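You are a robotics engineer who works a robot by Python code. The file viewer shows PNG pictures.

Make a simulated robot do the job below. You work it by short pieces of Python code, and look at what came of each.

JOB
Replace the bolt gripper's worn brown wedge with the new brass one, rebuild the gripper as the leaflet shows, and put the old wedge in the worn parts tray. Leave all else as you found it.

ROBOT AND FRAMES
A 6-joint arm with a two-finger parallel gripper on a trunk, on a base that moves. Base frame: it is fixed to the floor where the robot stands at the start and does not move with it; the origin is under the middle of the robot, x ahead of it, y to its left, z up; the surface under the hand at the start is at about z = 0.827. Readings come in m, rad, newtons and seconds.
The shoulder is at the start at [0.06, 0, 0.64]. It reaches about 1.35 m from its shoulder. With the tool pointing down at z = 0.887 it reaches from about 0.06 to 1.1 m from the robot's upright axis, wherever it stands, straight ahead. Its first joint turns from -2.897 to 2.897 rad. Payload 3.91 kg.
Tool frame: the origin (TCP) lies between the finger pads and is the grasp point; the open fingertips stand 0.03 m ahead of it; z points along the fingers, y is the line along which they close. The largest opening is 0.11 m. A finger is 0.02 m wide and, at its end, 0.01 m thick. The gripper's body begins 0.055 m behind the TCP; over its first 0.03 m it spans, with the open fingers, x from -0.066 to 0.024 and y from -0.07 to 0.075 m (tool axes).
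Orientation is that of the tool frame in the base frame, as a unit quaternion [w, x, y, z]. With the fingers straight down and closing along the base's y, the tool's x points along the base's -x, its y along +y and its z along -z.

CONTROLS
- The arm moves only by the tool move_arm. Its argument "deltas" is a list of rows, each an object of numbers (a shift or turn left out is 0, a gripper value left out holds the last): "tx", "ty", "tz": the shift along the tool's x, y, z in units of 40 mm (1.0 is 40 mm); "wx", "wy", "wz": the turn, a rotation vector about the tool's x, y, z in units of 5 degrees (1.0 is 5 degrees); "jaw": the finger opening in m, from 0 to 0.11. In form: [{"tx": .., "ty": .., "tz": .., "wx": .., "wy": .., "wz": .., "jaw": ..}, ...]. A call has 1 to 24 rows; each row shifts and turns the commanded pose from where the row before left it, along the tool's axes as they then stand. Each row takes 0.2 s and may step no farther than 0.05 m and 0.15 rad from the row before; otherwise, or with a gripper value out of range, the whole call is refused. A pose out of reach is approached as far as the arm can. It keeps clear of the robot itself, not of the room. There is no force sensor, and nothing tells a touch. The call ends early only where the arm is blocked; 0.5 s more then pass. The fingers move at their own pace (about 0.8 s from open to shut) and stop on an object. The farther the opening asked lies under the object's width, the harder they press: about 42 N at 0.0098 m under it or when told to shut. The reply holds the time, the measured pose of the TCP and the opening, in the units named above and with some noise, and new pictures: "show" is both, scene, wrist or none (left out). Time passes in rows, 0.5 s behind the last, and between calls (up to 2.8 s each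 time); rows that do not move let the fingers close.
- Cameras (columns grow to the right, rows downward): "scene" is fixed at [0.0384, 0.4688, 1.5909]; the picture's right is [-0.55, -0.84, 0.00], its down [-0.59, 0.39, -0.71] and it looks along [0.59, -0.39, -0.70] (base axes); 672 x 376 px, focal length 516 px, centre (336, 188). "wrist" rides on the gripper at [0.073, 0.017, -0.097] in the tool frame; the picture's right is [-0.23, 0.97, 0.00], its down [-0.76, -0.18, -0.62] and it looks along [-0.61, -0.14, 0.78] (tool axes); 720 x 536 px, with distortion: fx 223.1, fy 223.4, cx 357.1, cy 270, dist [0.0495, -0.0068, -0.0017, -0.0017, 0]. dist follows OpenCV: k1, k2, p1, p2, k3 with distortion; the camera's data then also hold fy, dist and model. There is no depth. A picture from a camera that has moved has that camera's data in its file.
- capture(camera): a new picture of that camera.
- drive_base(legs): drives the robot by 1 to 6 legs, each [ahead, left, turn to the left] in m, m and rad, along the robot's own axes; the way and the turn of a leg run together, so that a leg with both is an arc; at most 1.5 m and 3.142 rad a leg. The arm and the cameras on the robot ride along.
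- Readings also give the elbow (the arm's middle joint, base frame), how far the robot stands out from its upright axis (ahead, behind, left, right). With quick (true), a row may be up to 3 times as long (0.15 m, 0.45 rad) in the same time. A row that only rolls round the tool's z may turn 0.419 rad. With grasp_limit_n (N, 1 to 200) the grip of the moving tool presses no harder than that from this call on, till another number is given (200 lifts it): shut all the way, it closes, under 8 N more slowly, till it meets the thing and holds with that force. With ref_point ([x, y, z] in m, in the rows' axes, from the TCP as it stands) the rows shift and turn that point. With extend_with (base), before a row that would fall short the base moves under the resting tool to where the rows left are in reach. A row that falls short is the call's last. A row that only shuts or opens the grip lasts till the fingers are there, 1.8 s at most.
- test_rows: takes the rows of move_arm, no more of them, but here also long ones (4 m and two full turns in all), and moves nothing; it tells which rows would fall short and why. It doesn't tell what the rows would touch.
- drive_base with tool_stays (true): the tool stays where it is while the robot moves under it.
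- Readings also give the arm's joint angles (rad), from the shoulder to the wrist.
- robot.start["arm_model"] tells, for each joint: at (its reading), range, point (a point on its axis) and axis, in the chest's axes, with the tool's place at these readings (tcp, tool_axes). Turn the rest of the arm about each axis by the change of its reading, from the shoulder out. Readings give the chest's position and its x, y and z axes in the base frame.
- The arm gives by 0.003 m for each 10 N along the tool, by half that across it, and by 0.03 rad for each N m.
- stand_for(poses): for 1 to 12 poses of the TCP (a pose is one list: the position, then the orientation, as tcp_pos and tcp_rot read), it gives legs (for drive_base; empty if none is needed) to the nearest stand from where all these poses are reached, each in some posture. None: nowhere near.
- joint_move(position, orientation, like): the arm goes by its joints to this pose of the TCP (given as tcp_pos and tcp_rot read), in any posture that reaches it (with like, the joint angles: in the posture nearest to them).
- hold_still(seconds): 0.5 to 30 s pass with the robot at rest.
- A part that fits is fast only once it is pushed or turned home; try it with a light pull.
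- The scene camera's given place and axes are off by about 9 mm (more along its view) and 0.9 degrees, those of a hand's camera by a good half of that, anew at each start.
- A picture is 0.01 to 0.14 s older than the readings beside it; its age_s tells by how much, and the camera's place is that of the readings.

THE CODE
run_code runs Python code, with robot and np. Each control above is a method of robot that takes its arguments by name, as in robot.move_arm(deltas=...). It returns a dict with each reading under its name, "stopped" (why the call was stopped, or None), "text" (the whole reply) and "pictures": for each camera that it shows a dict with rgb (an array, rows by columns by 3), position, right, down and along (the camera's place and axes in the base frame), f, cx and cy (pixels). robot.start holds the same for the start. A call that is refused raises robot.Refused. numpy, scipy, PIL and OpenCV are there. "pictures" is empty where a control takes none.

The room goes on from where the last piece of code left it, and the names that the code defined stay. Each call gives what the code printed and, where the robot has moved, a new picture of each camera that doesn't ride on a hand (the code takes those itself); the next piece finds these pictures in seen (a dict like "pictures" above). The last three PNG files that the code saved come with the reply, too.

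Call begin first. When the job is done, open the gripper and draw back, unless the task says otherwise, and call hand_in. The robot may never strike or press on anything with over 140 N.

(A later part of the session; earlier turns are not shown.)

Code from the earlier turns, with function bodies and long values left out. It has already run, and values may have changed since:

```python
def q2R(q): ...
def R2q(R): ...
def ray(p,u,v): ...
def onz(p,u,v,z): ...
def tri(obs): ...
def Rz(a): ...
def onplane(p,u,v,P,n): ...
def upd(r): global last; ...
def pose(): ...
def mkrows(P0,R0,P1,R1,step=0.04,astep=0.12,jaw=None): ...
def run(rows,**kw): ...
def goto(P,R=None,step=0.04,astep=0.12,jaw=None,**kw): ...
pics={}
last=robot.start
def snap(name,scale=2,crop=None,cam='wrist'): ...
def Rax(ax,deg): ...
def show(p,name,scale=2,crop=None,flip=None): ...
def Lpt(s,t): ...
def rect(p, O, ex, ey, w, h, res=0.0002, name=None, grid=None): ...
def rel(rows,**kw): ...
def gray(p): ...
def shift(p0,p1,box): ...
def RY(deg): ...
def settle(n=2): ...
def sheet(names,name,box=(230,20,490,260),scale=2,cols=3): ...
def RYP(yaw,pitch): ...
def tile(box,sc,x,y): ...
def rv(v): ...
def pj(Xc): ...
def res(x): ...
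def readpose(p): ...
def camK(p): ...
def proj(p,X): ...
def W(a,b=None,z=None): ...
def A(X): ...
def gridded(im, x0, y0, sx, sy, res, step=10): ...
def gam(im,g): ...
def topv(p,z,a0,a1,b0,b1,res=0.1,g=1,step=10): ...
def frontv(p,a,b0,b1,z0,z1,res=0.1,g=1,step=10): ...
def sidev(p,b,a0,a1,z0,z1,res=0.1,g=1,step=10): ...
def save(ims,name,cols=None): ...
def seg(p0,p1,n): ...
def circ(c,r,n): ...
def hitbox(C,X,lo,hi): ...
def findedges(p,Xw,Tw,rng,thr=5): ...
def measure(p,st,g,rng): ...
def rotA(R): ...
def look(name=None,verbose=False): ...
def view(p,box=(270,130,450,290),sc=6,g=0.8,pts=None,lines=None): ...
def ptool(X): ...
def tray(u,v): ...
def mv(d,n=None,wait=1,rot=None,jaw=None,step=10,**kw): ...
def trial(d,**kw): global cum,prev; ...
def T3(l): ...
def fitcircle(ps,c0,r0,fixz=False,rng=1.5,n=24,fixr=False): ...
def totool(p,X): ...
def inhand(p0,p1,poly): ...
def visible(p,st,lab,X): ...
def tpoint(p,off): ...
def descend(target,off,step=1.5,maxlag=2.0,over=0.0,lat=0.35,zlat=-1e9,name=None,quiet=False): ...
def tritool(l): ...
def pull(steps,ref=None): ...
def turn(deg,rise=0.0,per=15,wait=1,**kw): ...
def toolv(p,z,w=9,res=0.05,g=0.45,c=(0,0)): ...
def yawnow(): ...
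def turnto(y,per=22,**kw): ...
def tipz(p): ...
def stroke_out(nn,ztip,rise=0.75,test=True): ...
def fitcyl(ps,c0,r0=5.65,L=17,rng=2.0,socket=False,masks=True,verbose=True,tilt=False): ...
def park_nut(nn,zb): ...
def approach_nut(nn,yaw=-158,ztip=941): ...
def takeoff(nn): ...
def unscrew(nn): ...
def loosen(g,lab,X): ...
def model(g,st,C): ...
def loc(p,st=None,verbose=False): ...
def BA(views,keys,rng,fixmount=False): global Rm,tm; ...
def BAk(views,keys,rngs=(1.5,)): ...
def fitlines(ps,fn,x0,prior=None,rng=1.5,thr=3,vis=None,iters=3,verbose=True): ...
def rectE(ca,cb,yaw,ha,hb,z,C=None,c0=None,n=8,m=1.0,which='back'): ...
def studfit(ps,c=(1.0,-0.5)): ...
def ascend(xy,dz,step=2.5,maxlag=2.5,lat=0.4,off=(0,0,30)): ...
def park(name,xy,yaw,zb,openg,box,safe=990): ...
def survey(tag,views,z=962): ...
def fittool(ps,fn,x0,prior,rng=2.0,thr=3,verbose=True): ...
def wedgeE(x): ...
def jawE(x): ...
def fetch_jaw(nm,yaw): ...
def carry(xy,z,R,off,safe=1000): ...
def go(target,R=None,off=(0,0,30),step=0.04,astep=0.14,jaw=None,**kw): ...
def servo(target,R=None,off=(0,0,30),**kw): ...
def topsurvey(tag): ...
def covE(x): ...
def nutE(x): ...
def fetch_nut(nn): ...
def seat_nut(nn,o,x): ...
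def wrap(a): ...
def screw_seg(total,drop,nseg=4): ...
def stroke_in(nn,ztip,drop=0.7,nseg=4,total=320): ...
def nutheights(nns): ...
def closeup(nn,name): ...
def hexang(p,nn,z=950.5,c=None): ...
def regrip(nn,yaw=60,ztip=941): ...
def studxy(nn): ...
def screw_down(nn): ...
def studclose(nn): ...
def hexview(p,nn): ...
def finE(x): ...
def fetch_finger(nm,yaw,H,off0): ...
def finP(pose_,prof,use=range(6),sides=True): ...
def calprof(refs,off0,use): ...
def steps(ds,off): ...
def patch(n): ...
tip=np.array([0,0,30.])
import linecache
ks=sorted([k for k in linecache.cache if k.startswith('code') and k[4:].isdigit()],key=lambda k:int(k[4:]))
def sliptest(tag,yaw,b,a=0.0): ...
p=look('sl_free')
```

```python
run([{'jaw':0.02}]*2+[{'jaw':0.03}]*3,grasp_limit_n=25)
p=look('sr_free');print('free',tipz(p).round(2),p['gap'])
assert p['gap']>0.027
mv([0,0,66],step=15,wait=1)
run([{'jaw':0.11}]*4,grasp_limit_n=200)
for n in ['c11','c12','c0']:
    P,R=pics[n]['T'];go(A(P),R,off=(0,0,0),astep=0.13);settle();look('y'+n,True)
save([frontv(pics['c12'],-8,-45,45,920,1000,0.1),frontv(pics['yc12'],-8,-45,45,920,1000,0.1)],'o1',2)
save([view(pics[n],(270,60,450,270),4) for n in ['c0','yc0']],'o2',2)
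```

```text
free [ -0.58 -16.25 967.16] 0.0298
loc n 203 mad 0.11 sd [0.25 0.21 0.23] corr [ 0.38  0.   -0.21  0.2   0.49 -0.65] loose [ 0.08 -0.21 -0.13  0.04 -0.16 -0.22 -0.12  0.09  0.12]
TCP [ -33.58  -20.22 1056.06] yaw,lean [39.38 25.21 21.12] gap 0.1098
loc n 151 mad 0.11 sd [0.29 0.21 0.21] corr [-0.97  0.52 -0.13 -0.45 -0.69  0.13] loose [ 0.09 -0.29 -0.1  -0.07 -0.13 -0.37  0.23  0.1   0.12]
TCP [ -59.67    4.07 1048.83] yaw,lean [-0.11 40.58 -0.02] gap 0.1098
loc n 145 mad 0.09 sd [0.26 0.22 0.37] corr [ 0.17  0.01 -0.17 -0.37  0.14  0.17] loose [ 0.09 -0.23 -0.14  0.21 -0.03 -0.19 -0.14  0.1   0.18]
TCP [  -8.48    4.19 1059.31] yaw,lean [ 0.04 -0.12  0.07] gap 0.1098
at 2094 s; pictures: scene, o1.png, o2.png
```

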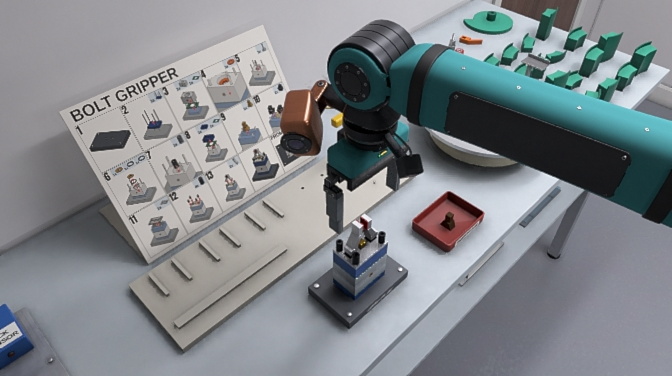

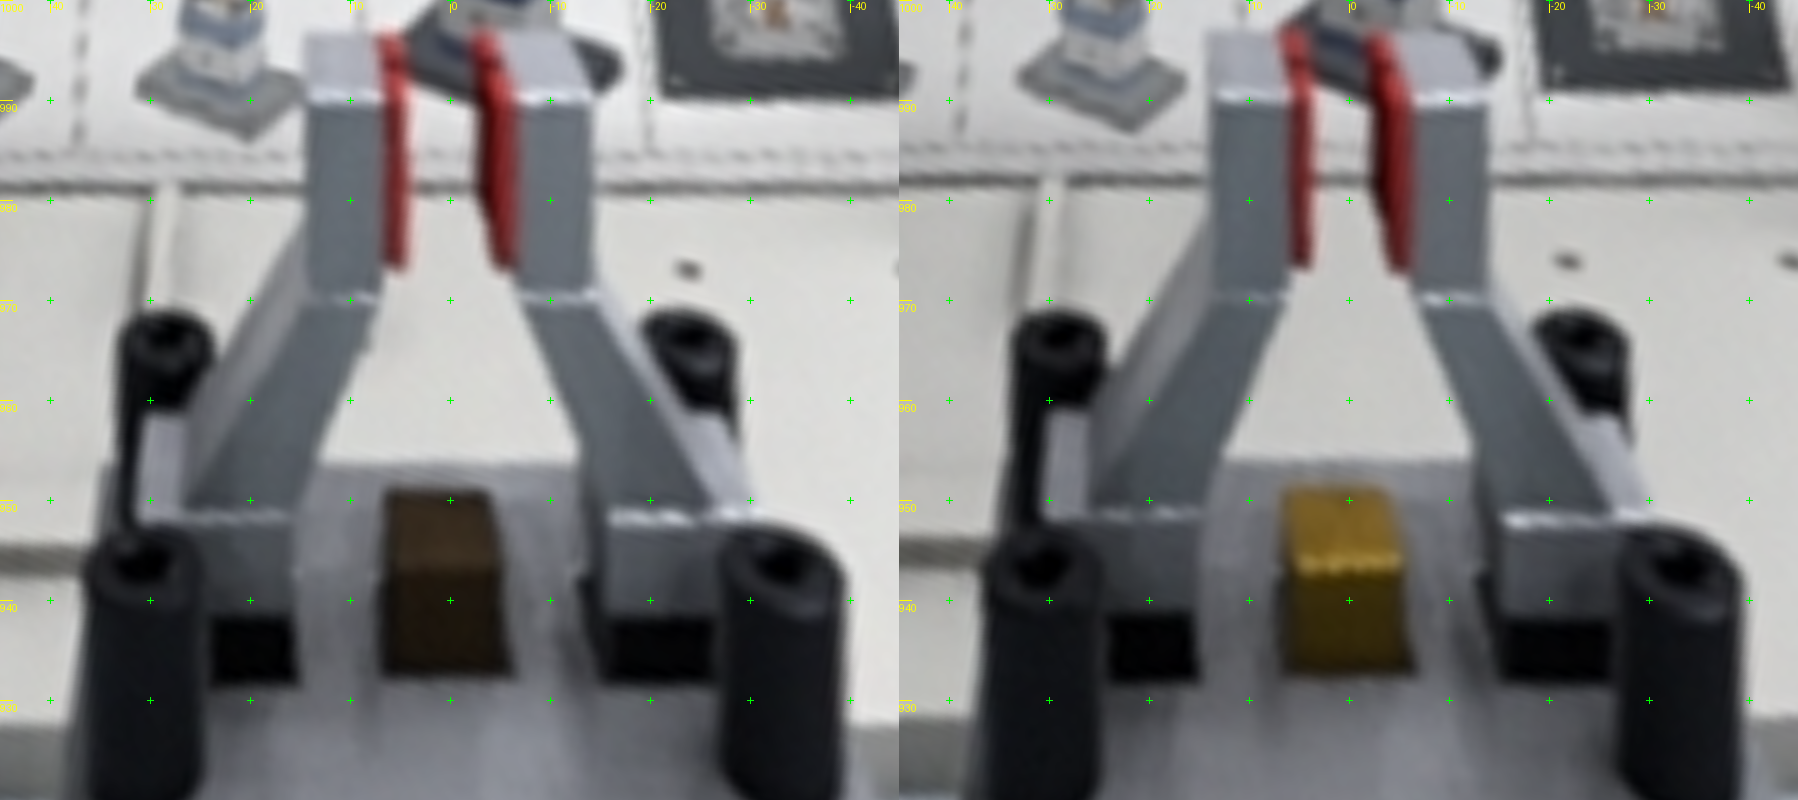

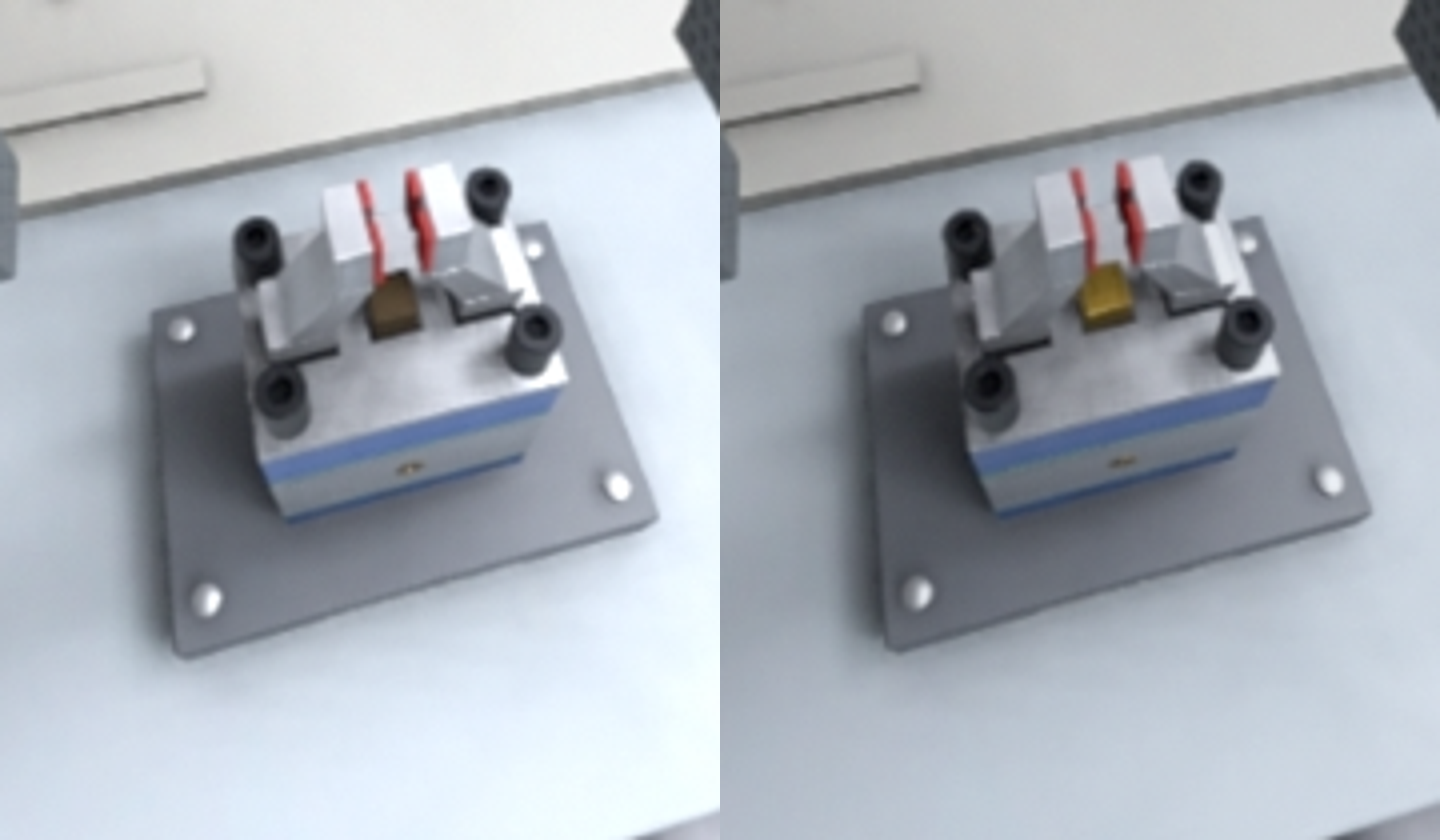

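```python
print(robot.start['tcp_pos'],robot.start['tcp_rot'],A(np.array(robot.start['tcp_pos'])))
mv([0,0,90],step=25,wait=1)
S=A(np.array(robot.start['tcp_pos']))
go([S[0],S[1],max(S[2],1150)],RY(0),off=(0,0,0),step=0.03)
robot.hold_still(seconds=3)
s=robot.capture(camera='scene')['pictures']['scene']
from PIL import Image
a=Image.fromarray(robot.start['pictures']['scene']['rgb']).resize((1344,752),Image.BICUBIC);b=Image.fromarray(s['rgb']).resize((1344,752),Image.BICUBIC)
im=Image.new('RGB',(1344,1504));im.paste(a,(0,0));im.paste(b,(0,752));im.save('o1.png')
print(last['text'])
```

```text
[0.5973, -0.2835, 1.08] [-0.001, 0.0, 1.0, 0.002] [  48.7353 -452.306  1080.    ]
time_s: 2100.3
tcp_pos: [0.5975, -0.2834, 1.1499]
tcp_rot: [-0.001, -0.1, 0.995, 0.001]
finger_gap: 0.1098
joint angles: [0.487, 0.04, 0.0, 1.381, 0.002, 1.721, -0.688]
elbow: [0.1214, -0.0334, 1.2318]
joints allow a turn about the tool's z of: [3.665, -2.269]
robot x, y, heading: [0.0018, 0.0018, -0.002]
stands out: [0.695, 0.305, 0.305, 0.354]
chest position: [0.0619, 0.0003, 0.6392]
chest axes: [[1.0, 0.0, -0.0028], [0.0, 1.0, 0.001], [0.0028, -0.001, 1.0]]
at 2103 s; pictures: scene, o1.png
```

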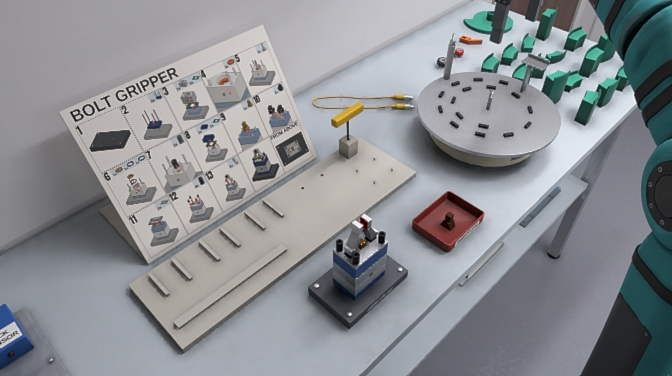

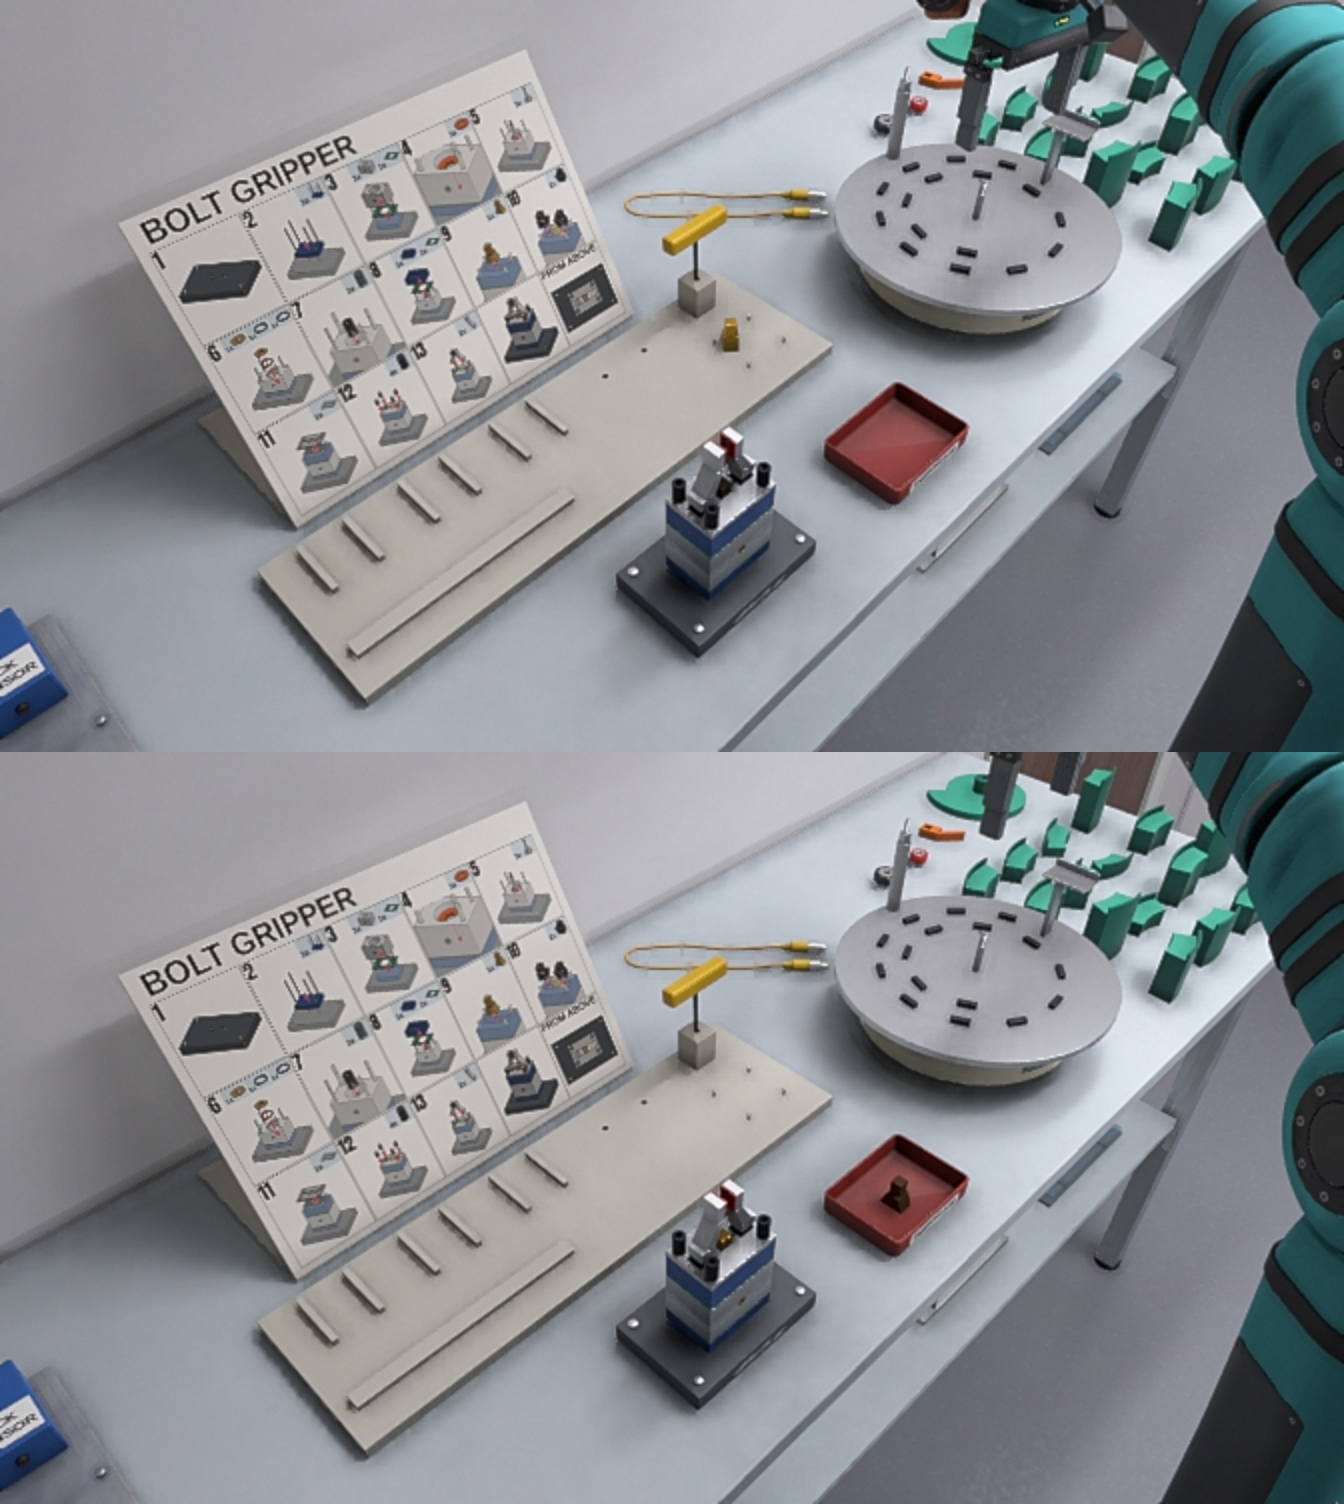

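Request:
hand_in()

```text
Handed in.
```

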